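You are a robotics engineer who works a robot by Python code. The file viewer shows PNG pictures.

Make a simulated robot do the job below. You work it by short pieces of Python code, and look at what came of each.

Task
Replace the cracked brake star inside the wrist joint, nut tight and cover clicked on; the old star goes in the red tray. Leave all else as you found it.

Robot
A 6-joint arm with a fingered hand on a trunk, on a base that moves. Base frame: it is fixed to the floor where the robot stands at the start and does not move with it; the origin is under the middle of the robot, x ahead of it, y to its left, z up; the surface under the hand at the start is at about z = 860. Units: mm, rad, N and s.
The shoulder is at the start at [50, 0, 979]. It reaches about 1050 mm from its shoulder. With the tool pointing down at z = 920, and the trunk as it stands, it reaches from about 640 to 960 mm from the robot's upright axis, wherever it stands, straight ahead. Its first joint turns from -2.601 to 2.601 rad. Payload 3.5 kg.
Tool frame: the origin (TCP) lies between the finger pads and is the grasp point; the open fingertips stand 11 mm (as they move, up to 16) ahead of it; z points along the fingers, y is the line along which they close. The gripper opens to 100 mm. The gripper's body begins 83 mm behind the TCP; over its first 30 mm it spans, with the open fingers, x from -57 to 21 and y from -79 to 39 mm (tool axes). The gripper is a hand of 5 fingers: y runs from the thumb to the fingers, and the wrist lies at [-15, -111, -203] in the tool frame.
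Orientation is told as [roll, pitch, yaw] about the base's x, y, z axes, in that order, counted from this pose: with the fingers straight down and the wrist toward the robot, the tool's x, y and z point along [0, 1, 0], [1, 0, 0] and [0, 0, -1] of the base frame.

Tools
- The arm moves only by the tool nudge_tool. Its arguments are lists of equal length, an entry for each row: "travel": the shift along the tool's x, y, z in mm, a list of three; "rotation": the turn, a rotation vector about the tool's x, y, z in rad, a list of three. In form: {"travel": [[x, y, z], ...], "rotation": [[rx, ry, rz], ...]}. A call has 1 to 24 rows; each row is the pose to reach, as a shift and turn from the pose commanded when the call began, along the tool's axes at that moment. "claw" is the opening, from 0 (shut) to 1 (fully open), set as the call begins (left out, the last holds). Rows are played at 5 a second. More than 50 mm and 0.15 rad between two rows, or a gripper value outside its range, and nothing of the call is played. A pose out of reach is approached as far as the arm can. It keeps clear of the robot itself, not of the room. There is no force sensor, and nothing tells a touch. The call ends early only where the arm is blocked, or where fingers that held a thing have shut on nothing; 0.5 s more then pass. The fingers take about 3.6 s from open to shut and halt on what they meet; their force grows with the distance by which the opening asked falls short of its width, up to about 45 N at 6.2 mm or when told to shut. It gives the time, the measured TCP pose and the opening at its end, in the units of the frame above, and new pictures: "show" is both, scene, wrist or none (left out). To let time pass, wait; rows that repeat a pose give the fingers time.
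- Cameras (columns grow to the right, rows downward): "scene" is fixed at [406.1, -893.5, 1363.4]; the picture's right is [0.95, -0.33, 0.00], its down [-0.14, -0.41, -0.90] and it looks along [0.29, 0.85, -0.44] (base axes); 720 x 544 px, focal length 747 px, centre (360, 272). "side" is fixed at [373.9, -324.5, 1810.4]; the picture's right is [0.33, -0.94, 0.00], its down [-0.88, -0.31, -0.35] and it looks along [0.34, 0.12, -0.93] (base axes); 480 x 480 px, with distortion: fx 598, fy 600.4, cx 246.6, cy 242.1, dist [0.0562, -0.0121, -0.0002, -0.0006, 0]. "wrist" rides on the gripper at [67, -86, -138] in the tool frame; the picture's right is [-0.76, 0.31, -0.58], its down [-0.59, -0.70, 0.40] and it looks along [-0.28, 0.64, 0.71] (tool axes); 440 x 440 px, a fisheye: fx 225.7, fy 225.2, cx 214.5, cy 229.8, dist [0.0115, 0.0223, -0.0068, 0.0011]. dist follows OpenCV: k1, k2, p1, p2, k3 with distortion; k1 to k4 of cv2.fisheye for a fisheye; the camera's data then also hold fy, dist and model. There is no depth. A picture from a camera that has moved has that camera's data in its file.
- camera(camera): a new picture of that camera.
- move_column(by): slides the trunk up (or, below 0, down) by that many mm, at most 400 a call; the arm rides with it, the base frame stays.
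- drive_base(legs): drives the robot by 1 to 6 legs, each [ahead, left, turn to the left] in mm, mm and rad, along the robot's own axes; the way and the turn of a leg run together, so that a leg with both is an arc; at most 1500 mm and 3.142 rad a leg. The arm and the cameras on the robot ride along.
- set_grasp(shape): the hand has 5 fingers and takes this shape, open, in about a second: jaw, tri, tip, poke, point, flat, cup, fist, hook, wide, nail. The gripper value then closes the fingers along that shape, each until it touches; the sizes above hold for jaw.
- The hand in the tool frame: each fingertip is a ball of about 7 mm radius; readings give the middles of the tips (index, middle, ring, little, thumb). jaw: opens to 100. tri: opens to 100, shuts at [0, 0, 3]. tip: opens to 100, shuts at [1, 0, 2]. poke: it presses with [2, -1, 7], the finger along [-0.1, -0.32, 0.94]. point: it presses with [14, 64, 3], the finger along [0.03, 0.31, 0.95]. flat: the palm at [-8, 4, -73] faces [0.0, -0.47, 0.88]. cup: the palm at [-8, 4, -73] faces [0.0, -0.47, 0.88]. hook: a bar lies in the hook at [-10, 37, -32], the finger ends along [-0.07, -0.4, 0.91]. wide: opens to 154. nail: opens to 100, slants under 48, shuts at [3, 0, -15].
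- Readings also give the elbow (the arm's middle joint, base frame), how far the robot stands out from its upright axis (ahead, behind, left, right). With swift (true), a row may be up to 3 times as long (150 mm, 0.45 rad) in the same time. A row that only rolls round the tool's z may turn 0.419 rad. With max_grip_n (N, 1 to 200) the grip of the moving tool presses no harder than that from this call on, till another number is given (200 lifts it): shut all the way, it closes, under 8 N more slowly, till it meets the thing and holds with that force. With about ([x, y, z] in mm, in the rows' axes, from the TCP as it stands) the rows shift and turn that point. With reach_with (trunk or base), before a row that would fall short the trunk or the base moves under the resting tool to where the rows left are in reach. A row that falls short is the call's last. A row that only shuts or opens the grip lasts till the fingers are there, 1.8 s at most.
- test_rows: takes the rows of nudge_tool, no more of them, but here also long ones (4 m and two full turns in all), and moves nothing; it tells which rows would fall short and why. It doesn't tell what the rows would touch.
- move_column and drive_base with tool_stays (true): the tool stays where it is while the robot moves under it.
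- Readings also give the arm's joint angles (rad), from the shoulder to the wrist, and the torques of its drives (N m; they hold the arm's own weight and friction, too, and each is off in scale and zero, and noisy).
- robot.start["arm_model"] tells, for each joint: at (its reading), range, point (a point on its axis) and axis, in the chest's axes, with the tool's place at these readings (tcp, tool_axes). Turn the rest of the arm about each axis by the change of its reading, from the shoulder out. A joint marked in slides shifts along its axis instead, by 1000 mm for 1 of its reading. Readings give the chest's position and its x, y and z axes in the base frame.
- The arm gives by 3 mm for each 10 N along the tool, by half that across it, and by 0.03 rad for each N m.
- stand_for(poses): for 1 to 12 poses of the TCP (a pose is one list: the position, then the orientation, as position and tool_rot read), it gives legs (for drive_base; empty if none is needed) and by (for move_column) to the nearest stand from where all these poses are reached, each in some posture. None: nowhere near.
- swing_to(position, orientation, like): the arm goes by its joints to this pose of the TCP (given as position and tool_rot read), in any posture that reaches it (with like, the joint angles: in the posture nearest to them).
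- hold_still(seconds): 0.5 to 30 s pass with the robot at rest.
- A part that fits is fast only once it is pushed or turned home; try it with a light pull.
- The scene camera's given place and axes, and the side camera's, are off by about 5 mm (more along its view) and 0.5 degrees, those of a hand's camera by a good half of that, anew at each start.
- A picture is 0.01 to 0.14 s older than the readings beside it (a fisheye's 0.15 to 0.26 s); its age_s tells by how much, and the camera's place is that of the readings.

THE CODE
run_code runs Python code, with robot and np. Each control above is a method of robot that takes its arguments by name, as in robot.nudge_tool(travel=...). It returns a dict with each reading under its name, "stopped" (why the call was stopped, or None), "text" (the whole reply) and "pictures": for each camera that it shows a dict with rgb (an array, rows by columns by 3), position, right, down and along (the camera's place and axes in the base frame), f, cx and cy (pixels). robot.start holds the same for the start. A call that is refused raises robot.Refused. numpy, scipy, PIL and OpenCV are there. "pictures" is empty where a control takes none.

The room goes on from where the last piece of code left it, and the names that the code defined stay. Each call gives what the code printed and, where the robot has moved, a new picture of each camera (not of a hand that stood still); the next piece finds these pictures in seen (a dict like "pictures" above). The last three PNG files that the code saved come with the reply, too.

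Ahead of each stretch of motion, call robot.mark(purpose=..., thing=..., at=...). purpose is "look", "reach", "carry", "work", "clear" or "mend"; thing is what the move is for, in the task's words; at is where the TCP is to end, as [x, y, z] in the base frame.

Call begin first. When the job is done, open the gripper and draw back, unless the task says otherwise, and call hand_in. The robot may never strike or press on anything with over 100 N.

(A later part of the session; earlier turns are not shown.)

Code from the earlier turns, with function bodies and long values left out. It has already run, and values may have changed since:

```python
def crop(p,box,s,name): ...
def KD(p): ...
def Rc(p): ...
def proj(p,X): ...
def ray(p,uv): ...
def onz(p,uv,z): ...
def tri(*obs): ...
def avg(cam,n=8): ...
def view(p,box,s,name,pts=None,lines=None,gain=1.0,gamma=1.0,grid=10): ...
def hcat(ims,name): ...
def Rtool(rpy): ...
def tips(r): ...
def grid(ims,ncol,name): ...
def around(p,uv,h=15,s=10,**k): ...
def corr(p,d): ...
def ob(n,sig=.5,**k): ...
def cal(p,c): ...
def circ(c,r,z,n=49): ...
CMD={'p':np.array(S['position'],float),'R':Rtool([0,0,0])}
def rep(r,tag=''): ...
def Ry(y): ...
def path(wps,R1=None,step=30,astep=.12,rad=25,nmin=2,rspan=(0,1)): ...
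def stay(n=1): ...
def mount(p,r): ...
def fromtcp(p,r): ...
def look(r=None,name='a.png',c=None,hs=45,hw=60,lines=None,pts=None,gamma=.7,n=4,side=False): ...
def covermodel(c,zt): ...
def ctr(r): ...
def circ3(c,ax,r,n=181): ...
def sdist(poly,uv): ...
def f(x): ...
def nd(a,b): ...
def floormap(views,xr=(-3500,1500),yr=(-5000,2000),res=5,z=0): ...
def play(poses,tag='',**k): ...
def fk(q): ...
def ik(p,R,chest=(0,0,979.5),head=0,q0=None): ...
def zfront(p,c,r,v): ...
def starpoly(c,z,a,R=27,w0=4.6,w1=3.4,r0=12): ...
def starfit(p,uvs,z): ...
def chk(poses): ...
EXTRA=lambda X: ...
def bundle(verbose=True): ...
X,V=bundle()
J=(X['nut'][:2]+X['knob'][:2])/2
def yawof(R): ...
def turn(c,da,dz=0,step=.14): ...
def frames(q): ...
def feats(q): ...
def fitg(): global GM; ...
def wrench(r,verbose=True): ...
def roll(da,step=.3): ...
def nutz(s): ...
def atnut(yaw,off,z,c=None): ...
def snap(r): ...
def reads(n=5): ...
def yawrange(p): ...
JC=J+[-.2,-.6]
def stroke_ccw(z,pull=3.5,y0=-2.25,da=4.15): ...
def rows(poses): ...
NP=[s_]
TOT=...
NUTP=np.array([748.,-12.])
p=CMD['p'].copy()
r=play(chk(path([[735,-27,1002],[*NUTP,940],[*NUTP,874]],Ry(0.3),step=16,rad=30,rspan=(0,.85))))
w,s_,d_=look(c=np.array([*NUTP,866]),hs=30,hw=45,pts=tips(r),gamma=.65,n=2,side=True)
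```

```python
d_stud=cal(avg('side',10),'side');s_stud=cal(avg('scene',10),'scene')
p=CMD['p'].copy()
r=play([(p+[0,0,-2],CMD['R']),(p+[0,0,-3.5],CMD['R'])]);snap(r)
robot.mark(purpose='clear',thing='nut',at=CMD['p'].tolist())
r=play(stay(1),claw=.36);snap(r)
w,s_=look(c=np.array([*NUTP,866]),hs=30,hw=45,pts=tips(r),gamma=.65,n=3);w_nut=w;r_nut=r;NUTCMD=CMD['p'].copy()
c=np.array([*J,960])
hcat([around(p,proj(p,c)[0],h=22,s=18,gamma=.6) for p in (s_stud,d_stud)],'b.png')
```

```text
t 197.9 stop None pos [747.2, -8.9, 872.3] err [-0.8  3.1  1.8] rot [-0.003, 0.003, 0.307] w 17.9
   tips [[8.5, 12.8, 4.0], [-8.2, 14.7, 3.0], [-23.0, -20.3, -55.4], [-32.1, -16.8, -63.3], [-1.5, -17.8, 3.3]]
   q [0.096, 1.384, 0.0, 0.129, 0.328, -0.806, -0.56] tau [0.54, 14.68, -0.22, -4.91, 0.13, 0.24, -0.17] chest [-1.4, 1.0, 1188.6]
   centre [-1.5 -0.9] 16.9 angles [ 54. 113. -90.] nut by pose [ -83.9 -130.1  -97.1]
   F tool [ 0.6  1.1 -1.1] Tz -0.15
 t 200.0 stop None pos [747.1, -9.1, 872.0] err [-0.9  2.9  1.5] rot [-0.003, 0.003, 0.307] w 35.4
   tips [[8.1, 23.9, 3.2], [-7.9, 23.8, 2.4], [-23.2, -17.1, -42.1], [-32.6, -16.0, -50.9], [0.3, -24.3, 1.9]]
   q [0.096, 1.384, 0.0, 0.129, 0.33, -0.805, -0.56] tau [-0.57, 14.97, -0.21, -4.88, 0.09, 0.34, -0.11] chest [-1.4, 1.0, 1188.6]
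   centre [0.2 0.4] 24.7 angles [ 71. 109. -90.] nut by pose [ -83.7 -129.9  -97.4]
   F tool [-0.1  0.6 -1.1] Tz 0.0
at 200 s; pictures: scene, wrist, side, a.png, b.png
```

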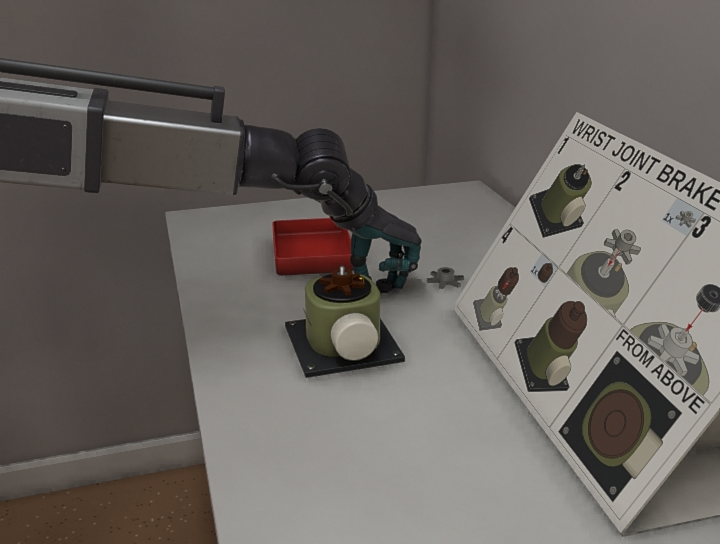

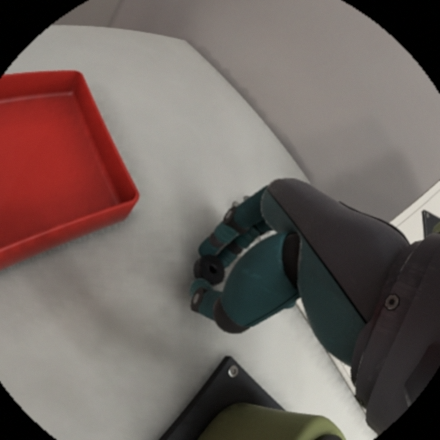

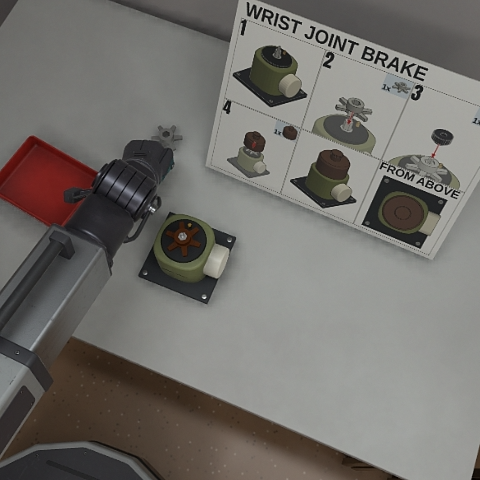

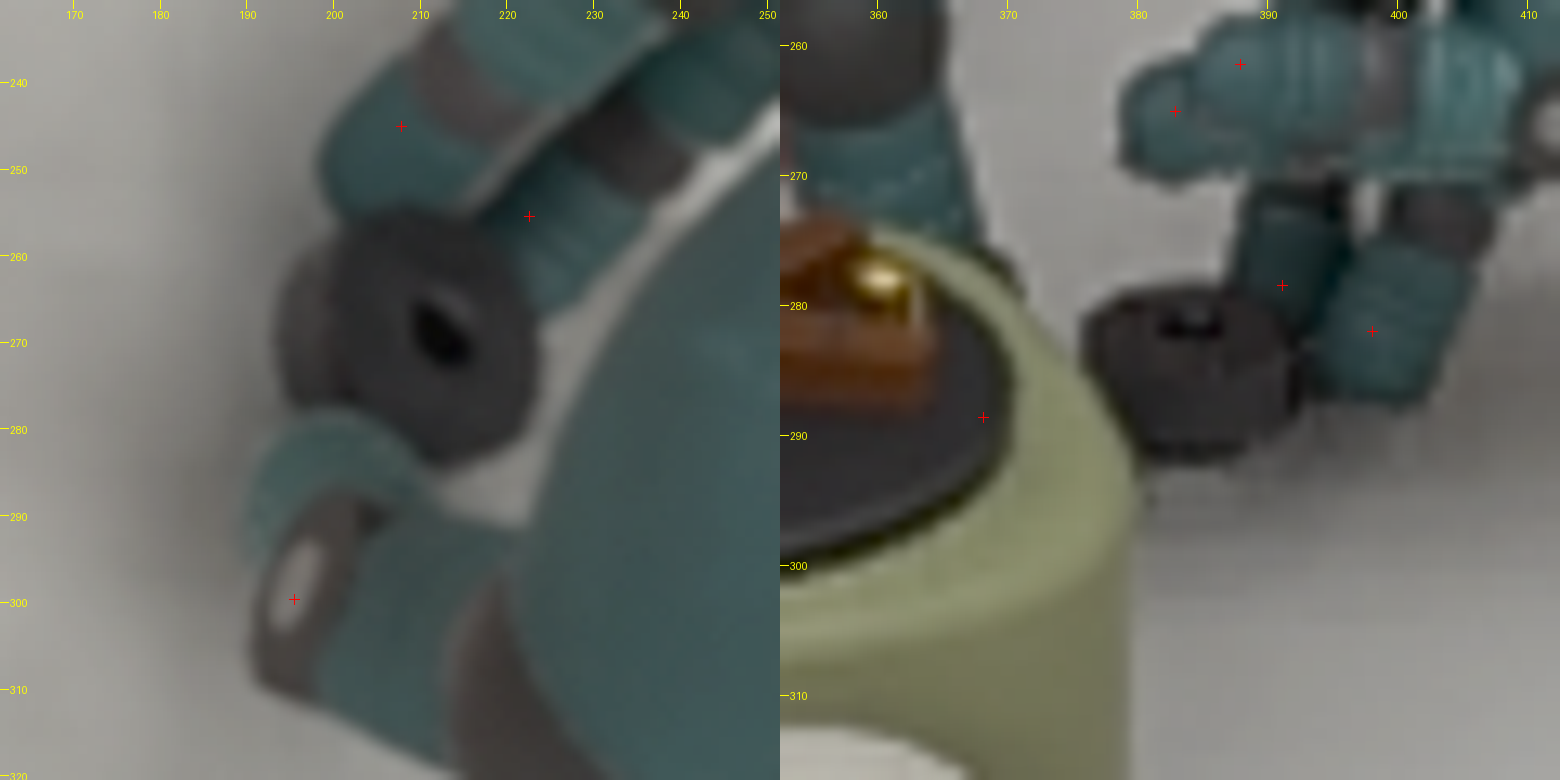

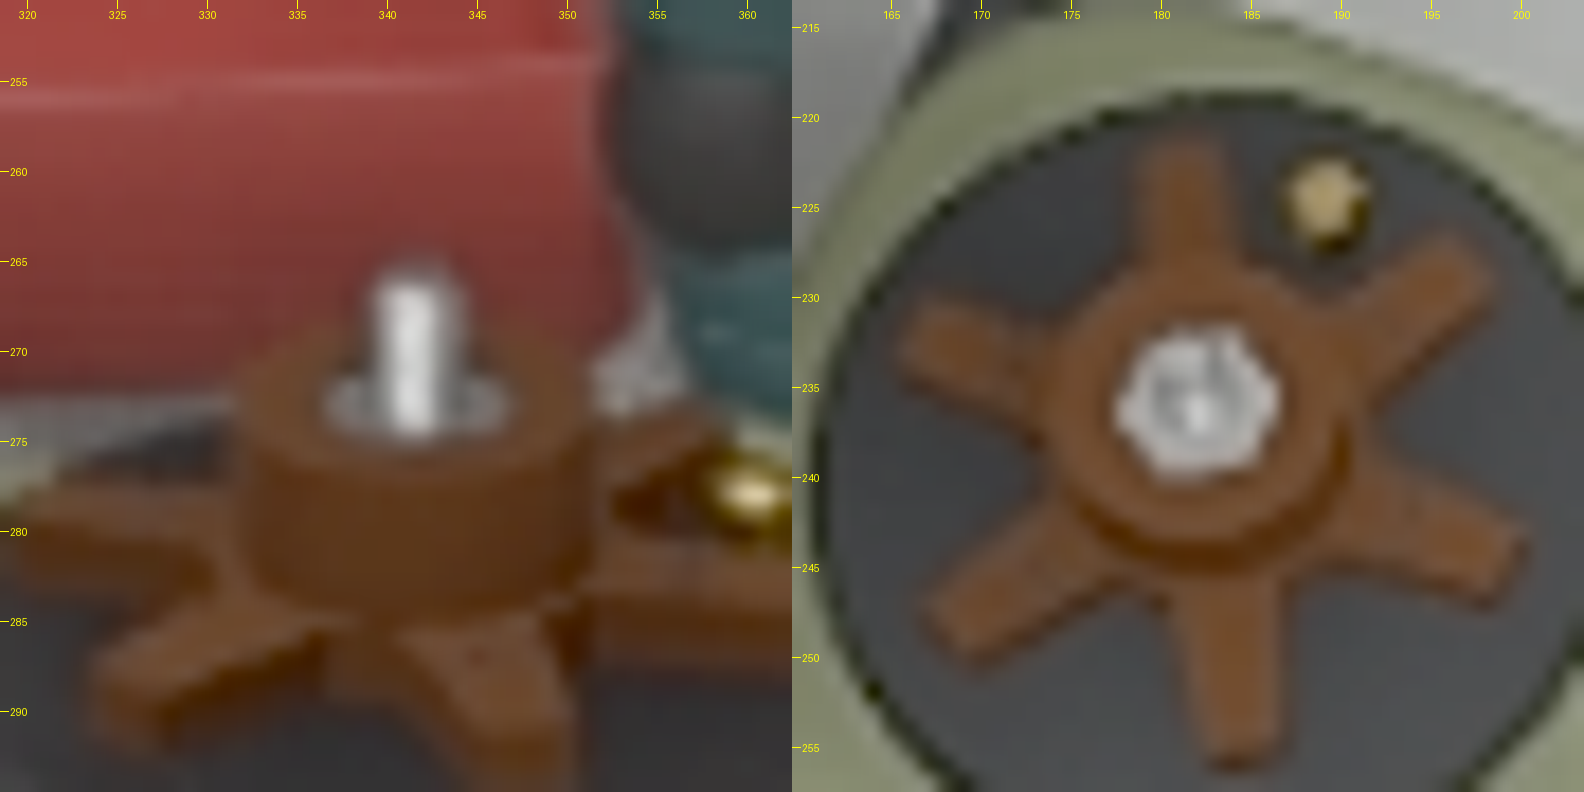

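```python
YS=np.radians(27.2-60)
robot.mark(purpose='reach',thing='old brake star',at=[*J,960])
p=CMD['p'].copy()
r=play(chk(path([p+[0,0,70],[715,-50,1002],[*JC,1002],[*JC,975]],Ry(YS),step=24,rad=25,rspan=(.1,.9))),claw=.36);snap(r)
w,s_,d_=look(c=np.array([*J,958]),hs=30,hw=45,pts=tips(r),gamma=.6,n=3,side=True,lines=[circ(J,12,960.5),starpoly(J,949.3,YS,R=28)])
hcat([around(p,proj(p,[*NUTP,868])[0],h=18,s=18,gamma=.6) for p in (s_,w)],'b.png')
print(proj(s_,[*NUTP,868]),proj(w,[*NUTP,868]))
```

```text
t 203.7 stop None pos [646.7, -127.4, 976.0] err [-1.8  1.   1. ] rot [-0.003, -0.001, -0.565] w 35.0
   tips [[8.5, 24.5, 4.3], [-8.4, 25.1, 4.4], [-23.1, -16.2, -39.2], [-32.8, -15.8, -48.7], [0.4, -25.4, 2.9]]
   q [0.159, 1.552, 0.0, 0.024, -0.297, -0.967, 0.503] tau [-1.01, 13.23, -0.3, -0.78, -0.42, 0.58, -0.06] chest [-1.6, 0.8, 1188.6]
   centre [-0.8  0.4] 25.8 angles [ 69. 107. -87.] nut by pose [0.8 1.9 6. ]
   F tool [-0.2  0.5  0.4] Tz 0.08
[[383.006 286.171]] [[ 62.964 203.501]]
at 204 s; pictures: scene, wrist, side, a.png, b.png
```

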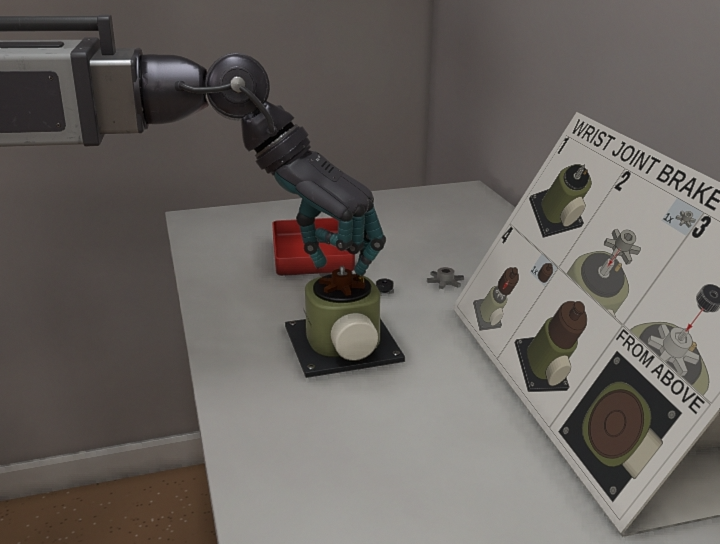

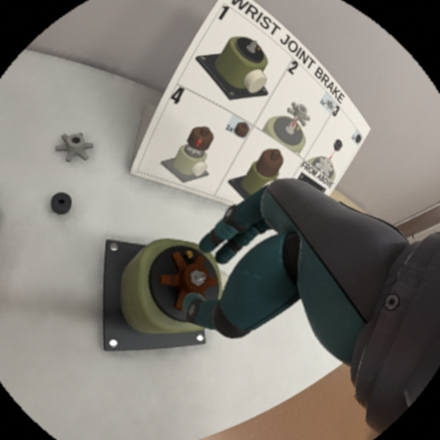

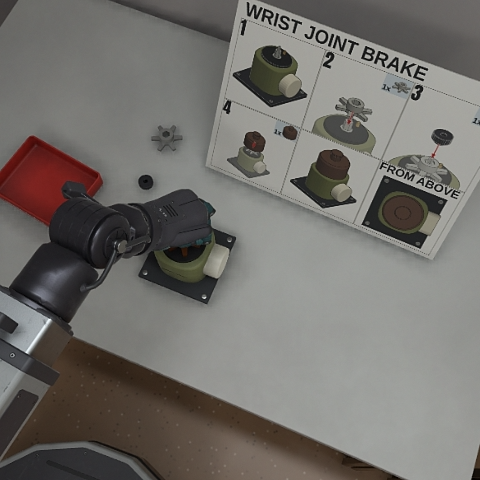

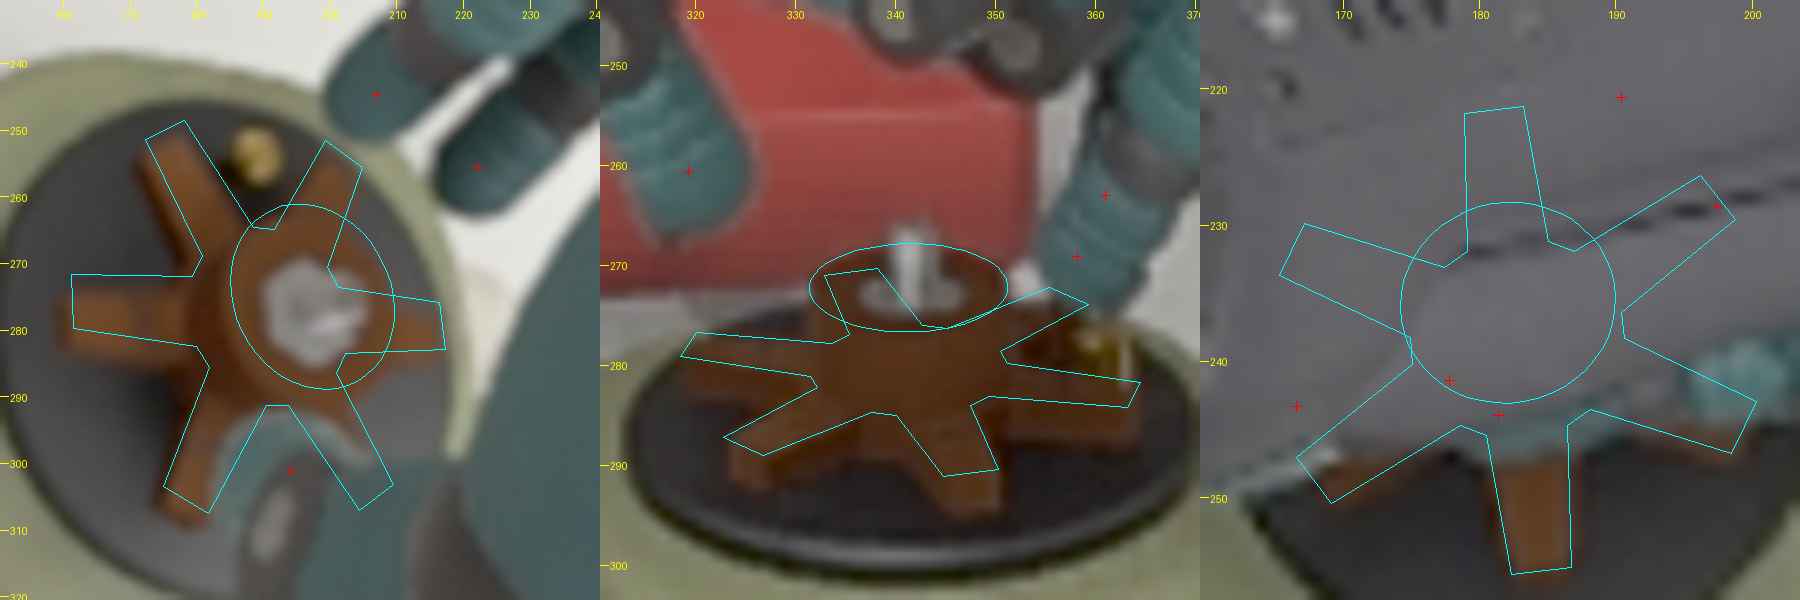

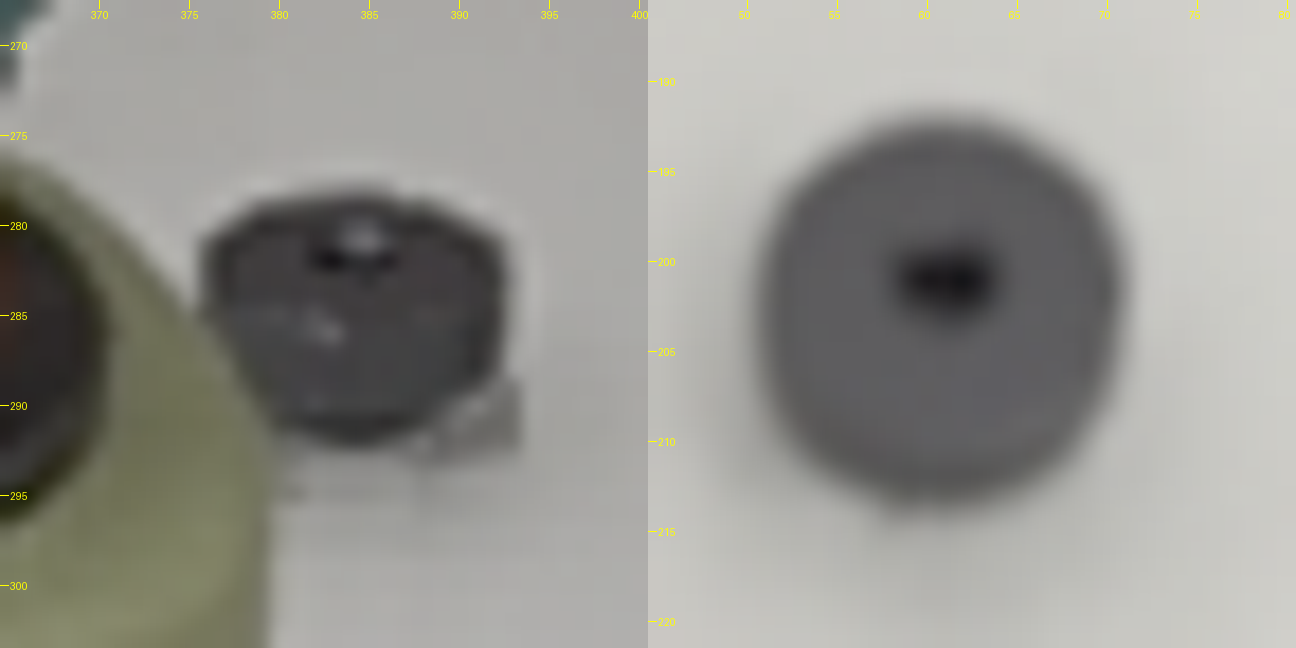

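```python
def intool(w,r,uv,z): return Rtool(r['tool_rot']).T@(onz(w,uv,z)-r['position'])
print(intool(w,r,(197,277.2),960.5))
NUTX,e=tri((s_,(384.2,281.4)),(w,(61.2,200.2)));print(NUTX,e)
around(d_,proj(d_,NUTX)[0],h=14,s=20,pts=proj(d_,NUTX),gamma=.6).save('c.png');d_nut=d_;s_nut=s_
REF975=(w,r,CMD['p'].copy())
r=play(path([[JC[0]+.6,JC[1]+.1,960]],step=8))
r=play(stay(1),claw=.14,max_grip_n=10);snap(r)
w,s_=look(c=np.array([*J,955]),hs=35,hw=50,gamma=.6,n=4,name='b.png');REFSTAR=(w,s_,r,CMD['p'].copy())
robot.mark(purpose='work',thing='old brake star (lift off the shaft)',at=[*J,995])
p=CMD['p'].copy()
r=play([(p+[0,0,d],CMD['R']) for d in (2,4,6)]);snap(r)
w,s_=look(c=np.array([*J,955]),hs=35,hw=50,gamma=.6,n=2)
```

```text
[ 0.558 -0.368 15.498]
[749.811  -9.545 873.624] [[-0.6, 0.4], [0.2, -0.8]]
 t 204.6 stop None pos [648.5, -126.4, 960.4] err [-0.6  1.9  0.4] rot [-0.004, -0.001, -0.565] w 35.0
   tips [[8.5, 24.5, 4.3], [-8.4, 25.1, 4.4], [-23.1, -16.2, -39.2], [-32.8, -15.8, -48.7], [0.4, -25.4, 2.9]]
   q [0.159, 1.522, 0.0, 0.024, -0.305, -0.939, 0.515] tau [-0.56, 12.71, 0.08, -1.31, -0.37, 0.66, -0.05] chest [-1.6, 0.8, 1188.6]
 t 205.9 stop None pos [648.5, -127.4, 962.3] err [-0.6  0.9  2.3] rot [-0.001, -0.005, -0.569] w 17.6
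   tips [[9.8, 15.4, 3.9], [-8.0, 16.3, 4.0], [-23.1, -18.6, -45.5], [-32.3, -17.5, -53.5], [1.7, -17.5, 3.2]]
   q [0.157, 1.522, 0.0, 0.024, -0.305, -0.937, 0.517] tau [-0.39, 11.58, -0.21, -2.22, -0.16, -0.02, -0.18] chest [-1.6, 0.8, 1188.6]
   centre [0.1 0.3] 17.9 angles [ 57. 117. -85.] nut by pose [-0.2  0.5 -7.7]
   F tool [ 0.4  1.5 -2.5] Tz -0.06
 t 206.9 stop None pos [648.7, -125.1, 965.8] err [-0.4  3.2 -0.2] rot [-0.002, 0.0, -0.567] w 15.5
   tips [[8.4, 13.8, 4.0], [-8.0, 16.3, 4.0], [-23.4, -20.4, -54.4], [-31.2, -17.2, -61.4], [0.7, -15.8, 3.1]]
   q [0.159, 1.531, 0.0, 0.024, -0.3, -0.946, 0.51] tau [1.01, 14.99, -0.46, -3.89, -0.81, 0.2, -0.2] chest [-0.9, 1.0, 1188.6]
   centre [-2.   0.7] 16.7 angles [ 52. 111. -81.] nut by pose [-2.3  1.5 -4.2]
   F tool [3.1 2.1 3.6] Tz -0.02
at 207 s; pictures: scene, wrist, side, c.png, b.png, a.png
```

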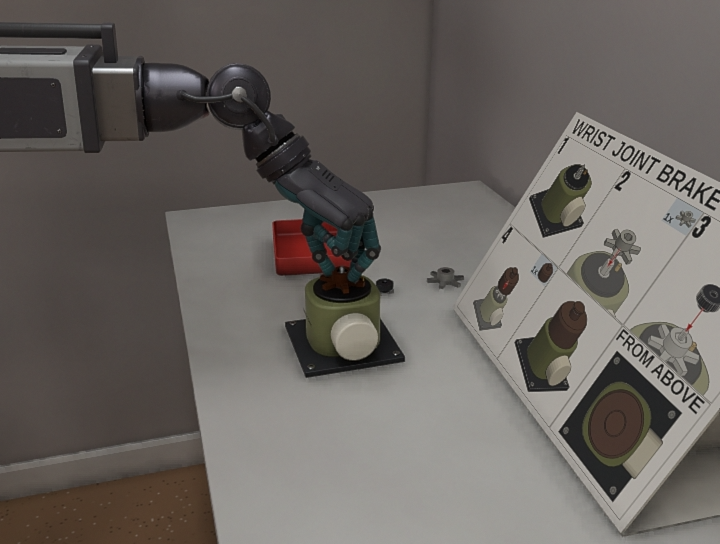

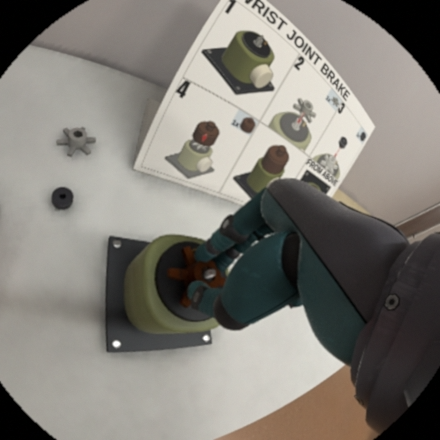

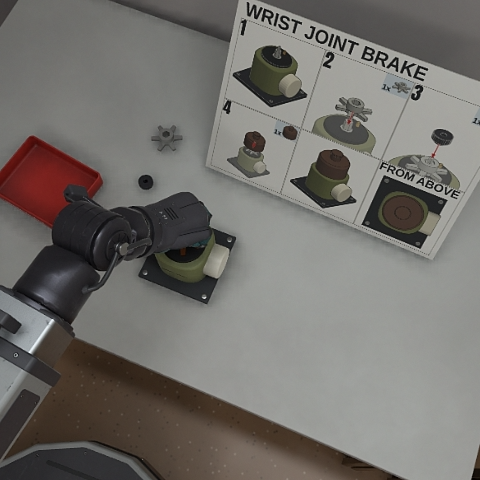

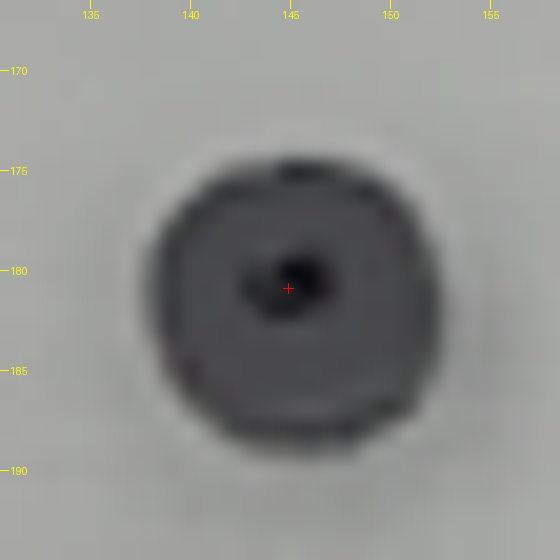

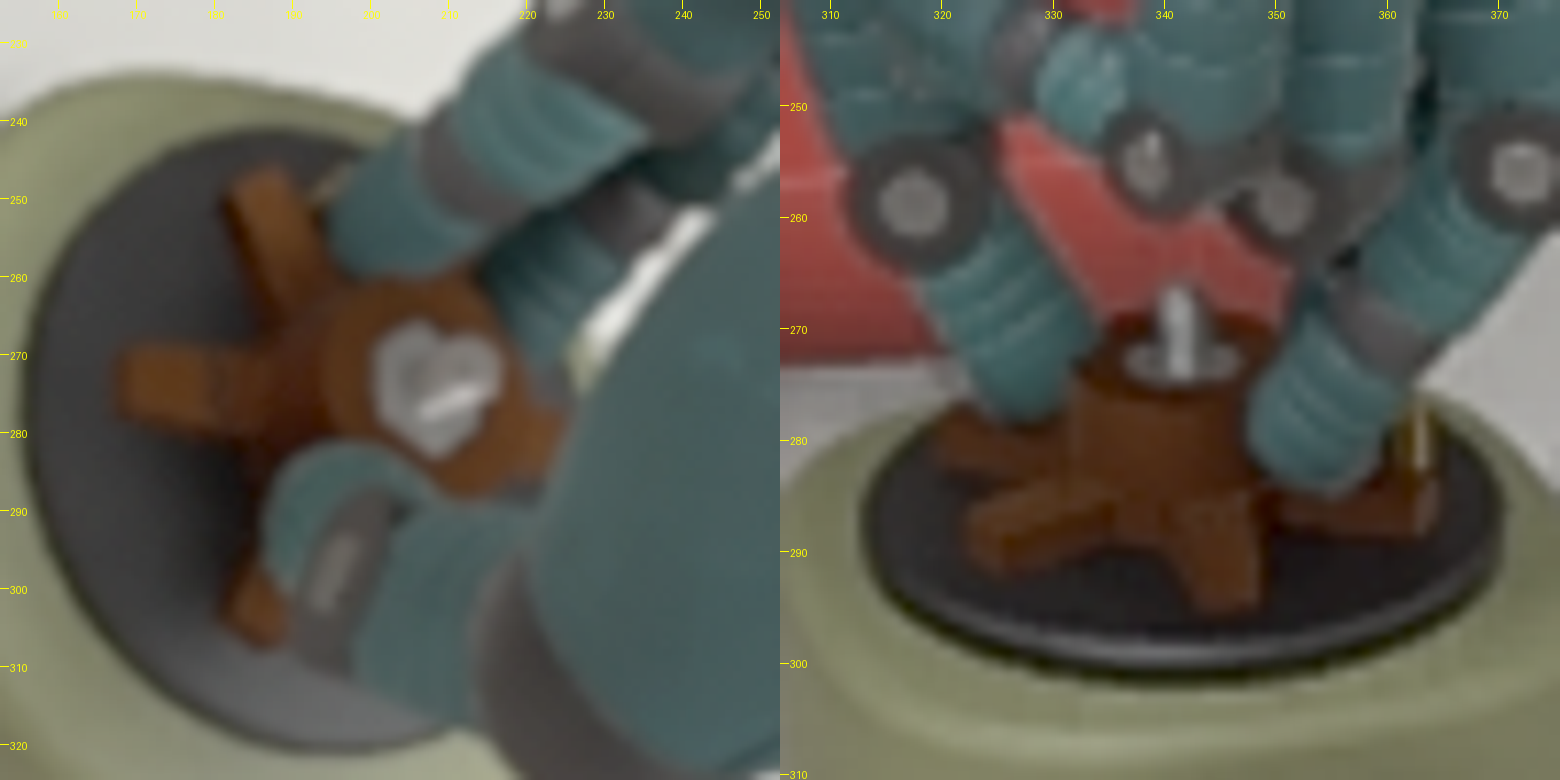

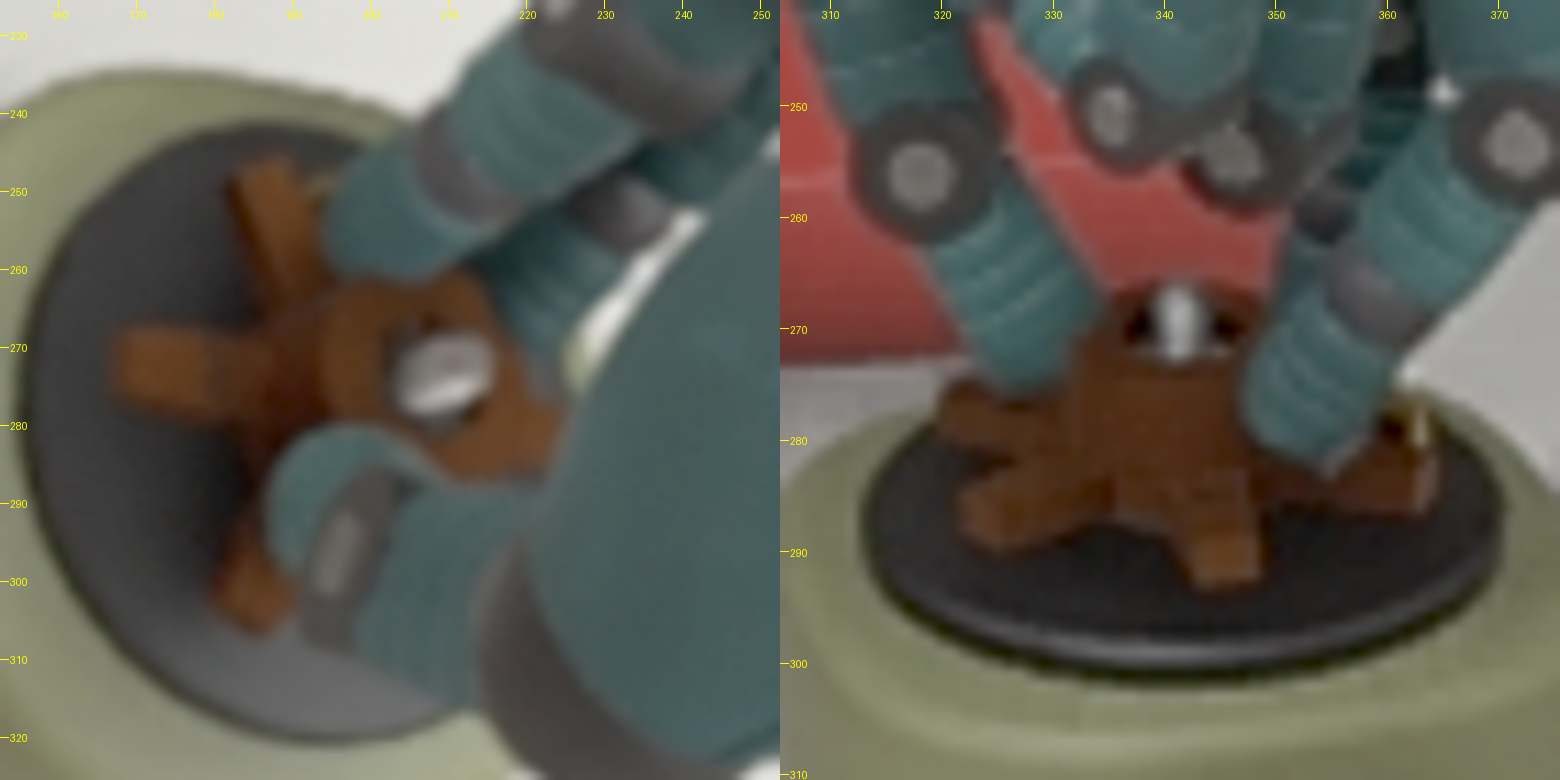

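```python
p=CMD['p'].copy();dy=CMD['R']@np.array([.2,.4,0])
r=play([(p+dy+[0,0,d],CMD['R']) for d in (3,6,9,12,16,21,27,32)]);snap(r)
w,s_=look(c=np.array([*J,975]),hs=40,hw=50,gamma=.6,n=2)
```

```text
t 209.0 stop None pos [649.7, -127.7, 999.8] err [0.1 0.7 1.8] rot [-0.004, 0.0, -0.567] w 16.1
   tips [[8.4, 13.8, 4.0], [-8.9, 16.7, 4.3], [-23.0, -19.1, -54.7], [-31.7, -16.9, -62.8], [0.1, -15.8, 2.4]]
   q [0.159, 1.597, 0.0, 0.024, -0.288, -1.011, 0.487] tau [-0.26, 14.02, -0.28, 0.41, -0.44, 0.67, -0.1] chest [-1.5, 0.8, 1188.6]
   centre [-2.6  0.9] 17.0 angles [ 49. 112. -81.] nut by pose [-0.5 -0.7 29.8]
   F tool [0.4 0.3 1.4] Tz -0.02
at 209 s; pictures: scene, wrist, side, a.png
```

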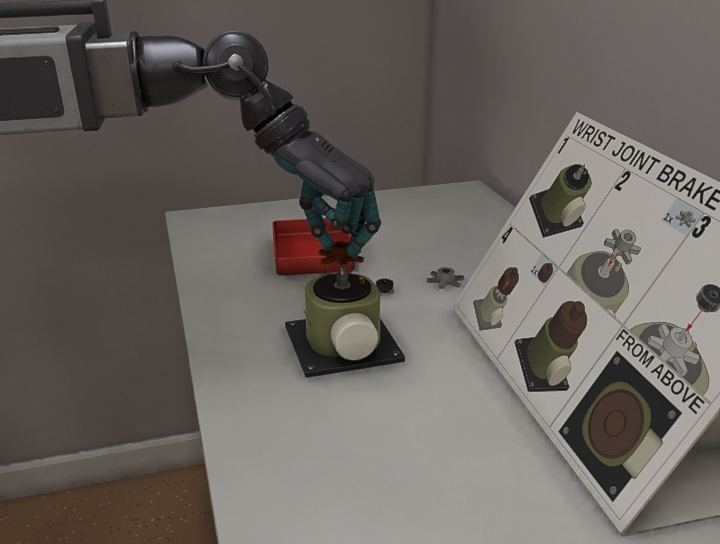

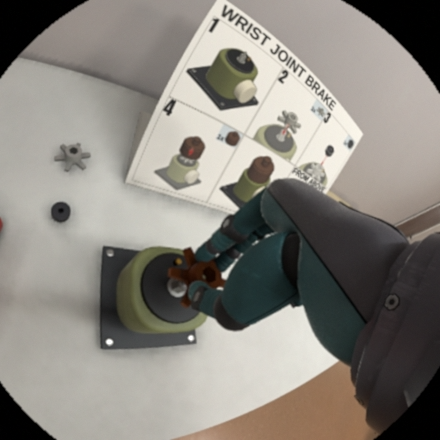

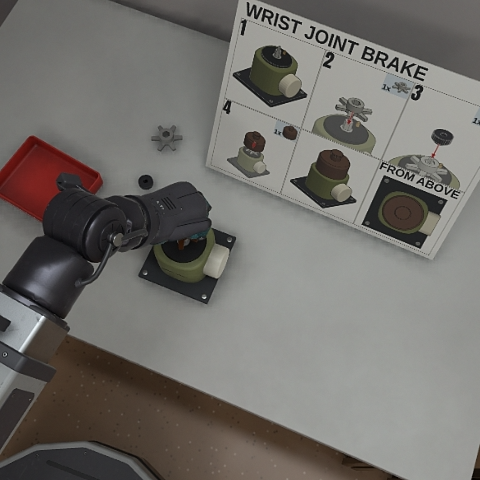

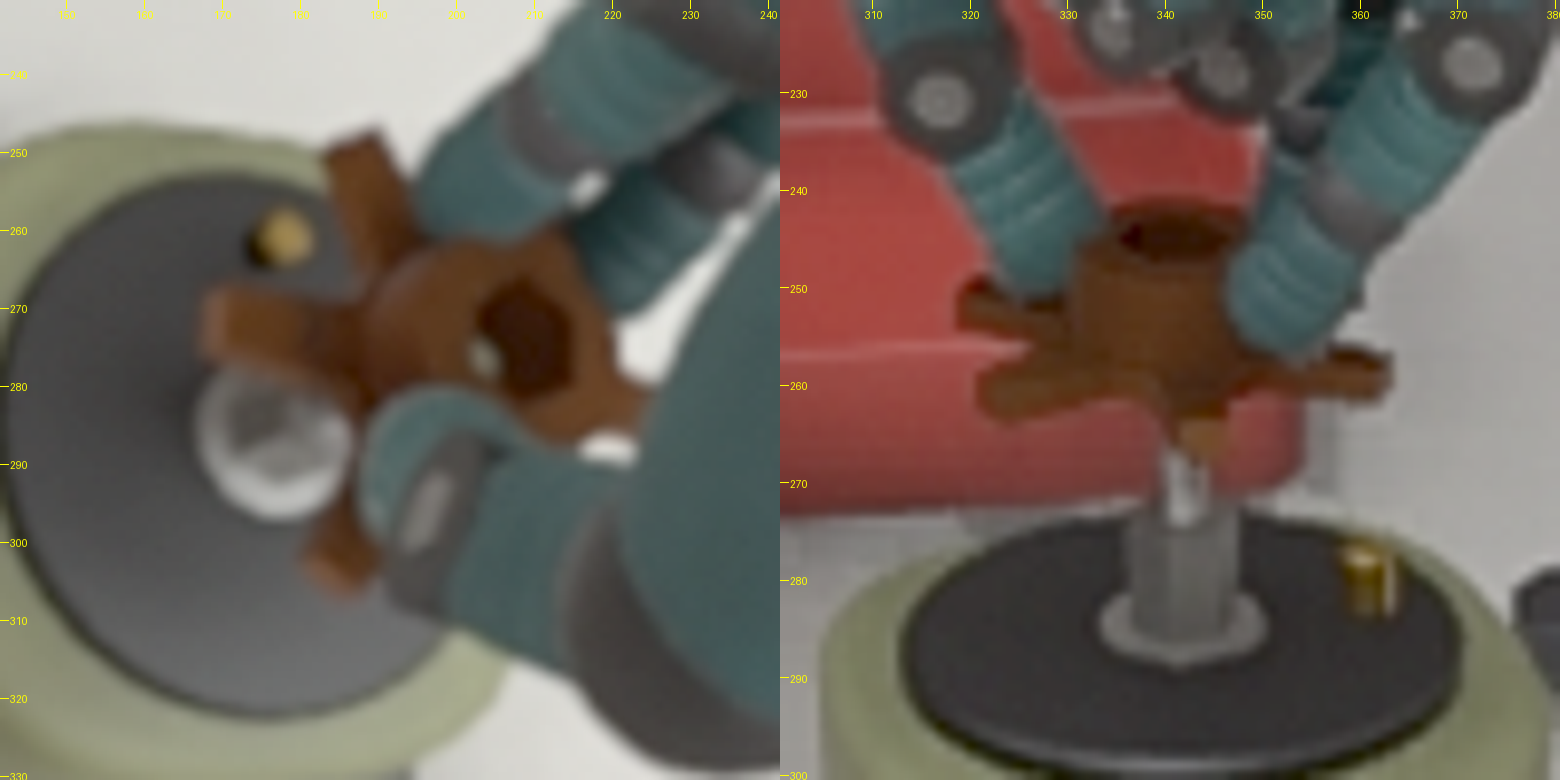

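```python
REFSHAFT=(w,r,CMD['p'].copy())
TR=np.array([686.,143.])
robot.mark(purpose='carry',thing='old brake star to the red tray',at=[*TR,883])
r=play(chk(path([[665,-20,1000],[*TR,955],[*TR,883]],Ry(-.85),step=26,rad=40)));snap(r)
w,s_,d_=look(c=np.array([*TR,872]),hs=40,hw=60,gamma=.7,n=2,side=True)
d_bare=cal(avg('side',8),'side');s_bare=cal(avg('scene',8),'scene')
hcat([around(p,proj(p,[*J,955])[0],h=22,s=16,gamma=.6) for p in (s_bare,d_bare)],'b.png')
```

```text
t 213.8 stop None pos [684.2, 143.8, 883.4] err [-1.8  0.8  0.4] rot [-0.006, 0.0, -0.851] w 17.7
   tips [[9.1, 12.7, 2.5], [-9.9, 15.9, 4.3], [-23.0, -19.1, -54.7], [-31.7, -16.9, -62.8], [0.1, -15.8, 2.4]]
   q [-0.375, 1.401, 0.0, 0.12, -0.644, -1.234, 1.391] tau [-0.77, 15.52, -0.6, -5.27, -0.9, 0.01, -0.13] chest [-0.7, 1.9, 1188.2]
   centre [-2.7  0.7] 16.8 angles [ 45. 115. -80.] nut by pose [-206.2  180.9  -85.4]
   F tool [0.6 0.5 1.2] Tz -0.07
at 214 s; pictures: scene, wrist, side, a.png, b.png
```

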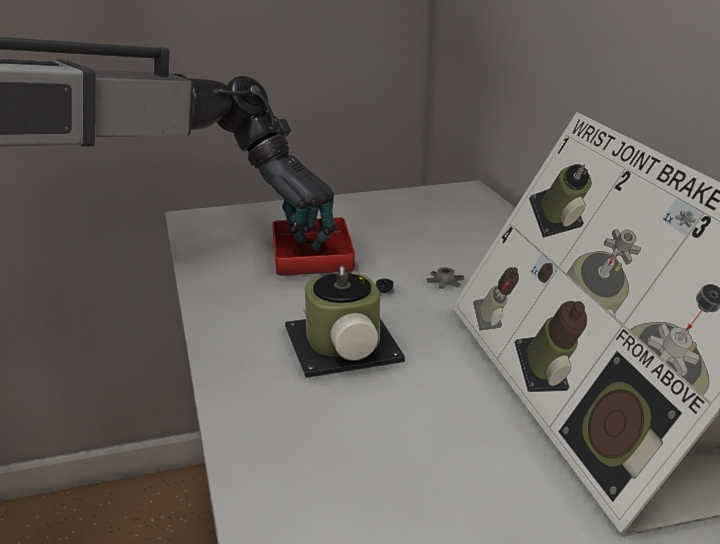

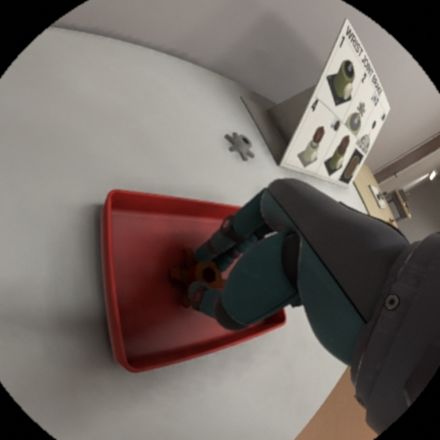

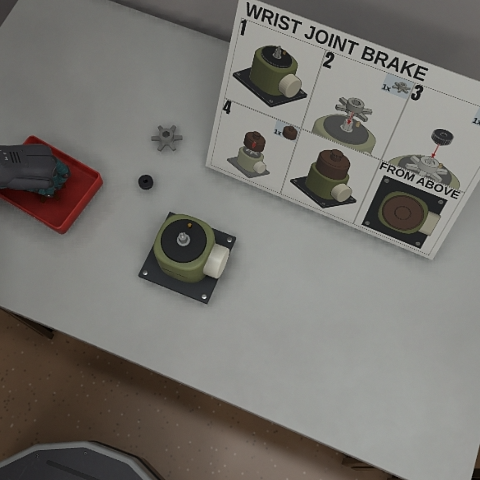

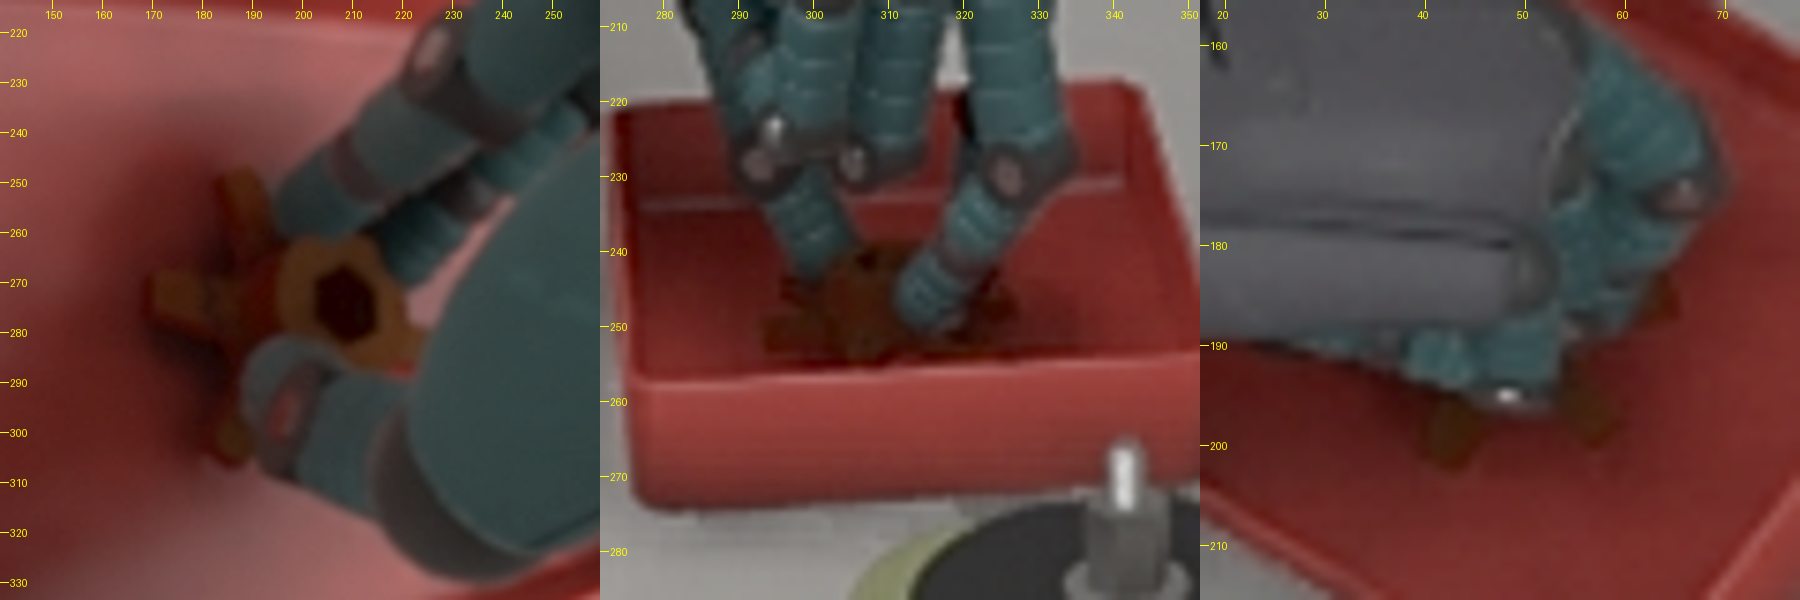

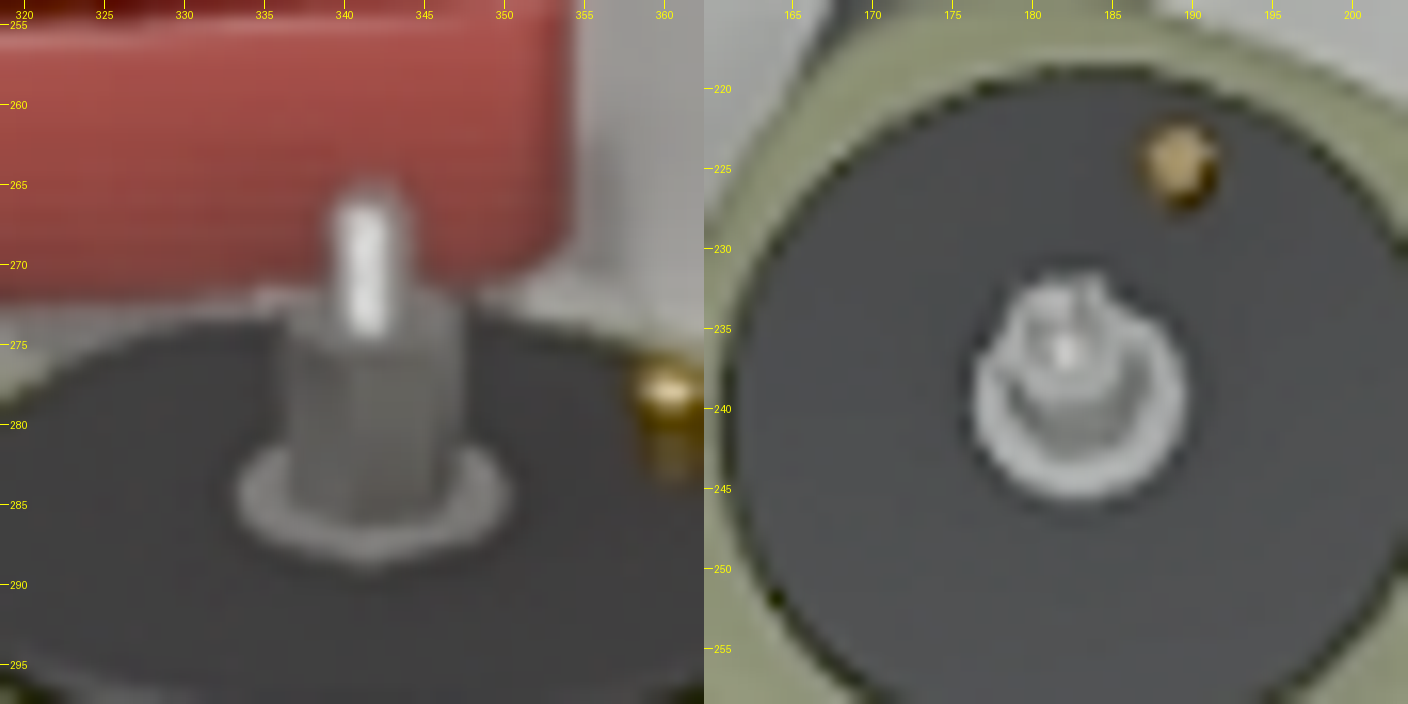

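```python
r=play([(CMD['p']+[0,0,-2],CMD['R'])])
robot.mark(purpose='clear',thing='old brake star',at=CMD['p'].tolist())
r=play(stay(1),claw=.36)
NS=X['star'].copy();YN=np.radians(-8.1-60)
robot.mark(purpose='reach',thing='new brake star',at=[NS[0],NS[1],877.5])
r=play(chk(path([[*TR,935],[NS[0],NS[1]-1,935],[NS[0],NS[1]-1,893]],Ry(YN),step=26,rad=28,rspan=(.15,.9))));snap(r)
w,s_,d_=look(c=NS,hs=30,hw=45,pts=tips(r),gamma=.8,n=4,side=True,lines=[circ(NS,12,NS[2]),starpoly(NS,NS[2]-11.2,YN,R=28)])
view(w,(0,0,440,260),3,'b.png',grid=20,gamma=.7)
```

```text
t 214.5 stop None pos [684.9, 143.4, 881.9] err [-1.1  0.4  0.9] rot [-0.003, 0.0, -0.849] w 17.8
   tips [[9.1, 12.7, 2.5], [-9.9, 15.9, 4.3], [-23.0, -19.1, -54.7], [-31.7, -16.9, -62.8], [0.1, -15.8, 2.4]]
   q [-0.374, 1.398, 0.0, 0.12, -0.644, -1.227, 1.393] tau [-0.22, 15.54, -0.18, -5.04, -0.84, 0.02, -0.08] chest [-0.7, 1.9, 1188.2]
 t 216.4 stop None pos [685.0, 143.1, 882.0] err [-1.   0.1  1. ] rot [-0.003, 0.0, -0.849] w 35.1
   tips [[8.8, 25.2, 3.7], [-9.2, 24.6, 4.0], [-23.1, -16.3, -41.0], [-33.3, -14.8, -49.4], [-0.4, -25.6, 2.5]]
   q [-0.374, 1.398, 0.0, 0.12, -0.644, -1.227, 1.391] tau [-0.53, 15.73, -0.01, -4.18, -0.73, 0.03, -0.08] chest [-0.7, 1.9, 1188.2]
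 t 220.1 stop None pos [847.2, -8.9, 894.0] err [0.  0.7 1. ] rot [-0.002, 0.002, -1.185] w 35.4
   tips [[8.8, 25.2, 3.7], [-9.2, 24.6, 4.0], [-23.1, -16.3, -41.0], [-32.8, -16.0, -47.5], [-0.4, -25.6, 2.5]]
   q [-0.117, 1.449, 0.0, 0.272, -0.641, -1.314, 1.428] tau [-0.42, 18.85, -0.2, -3.08, -0.87, 0.08, -0.05] chest [-0.3, 1.5, 1188.2]
   centre [0.6 0.4] 26.1 angles [ 72. 112. -92.] nut by pose [-228.8   35.4  -75.6]
   F tool [ 0.  -0.3 -0.4] Tz 0.01
at 220 s; pictures: scene, wrist, side, a.png, b.png
```

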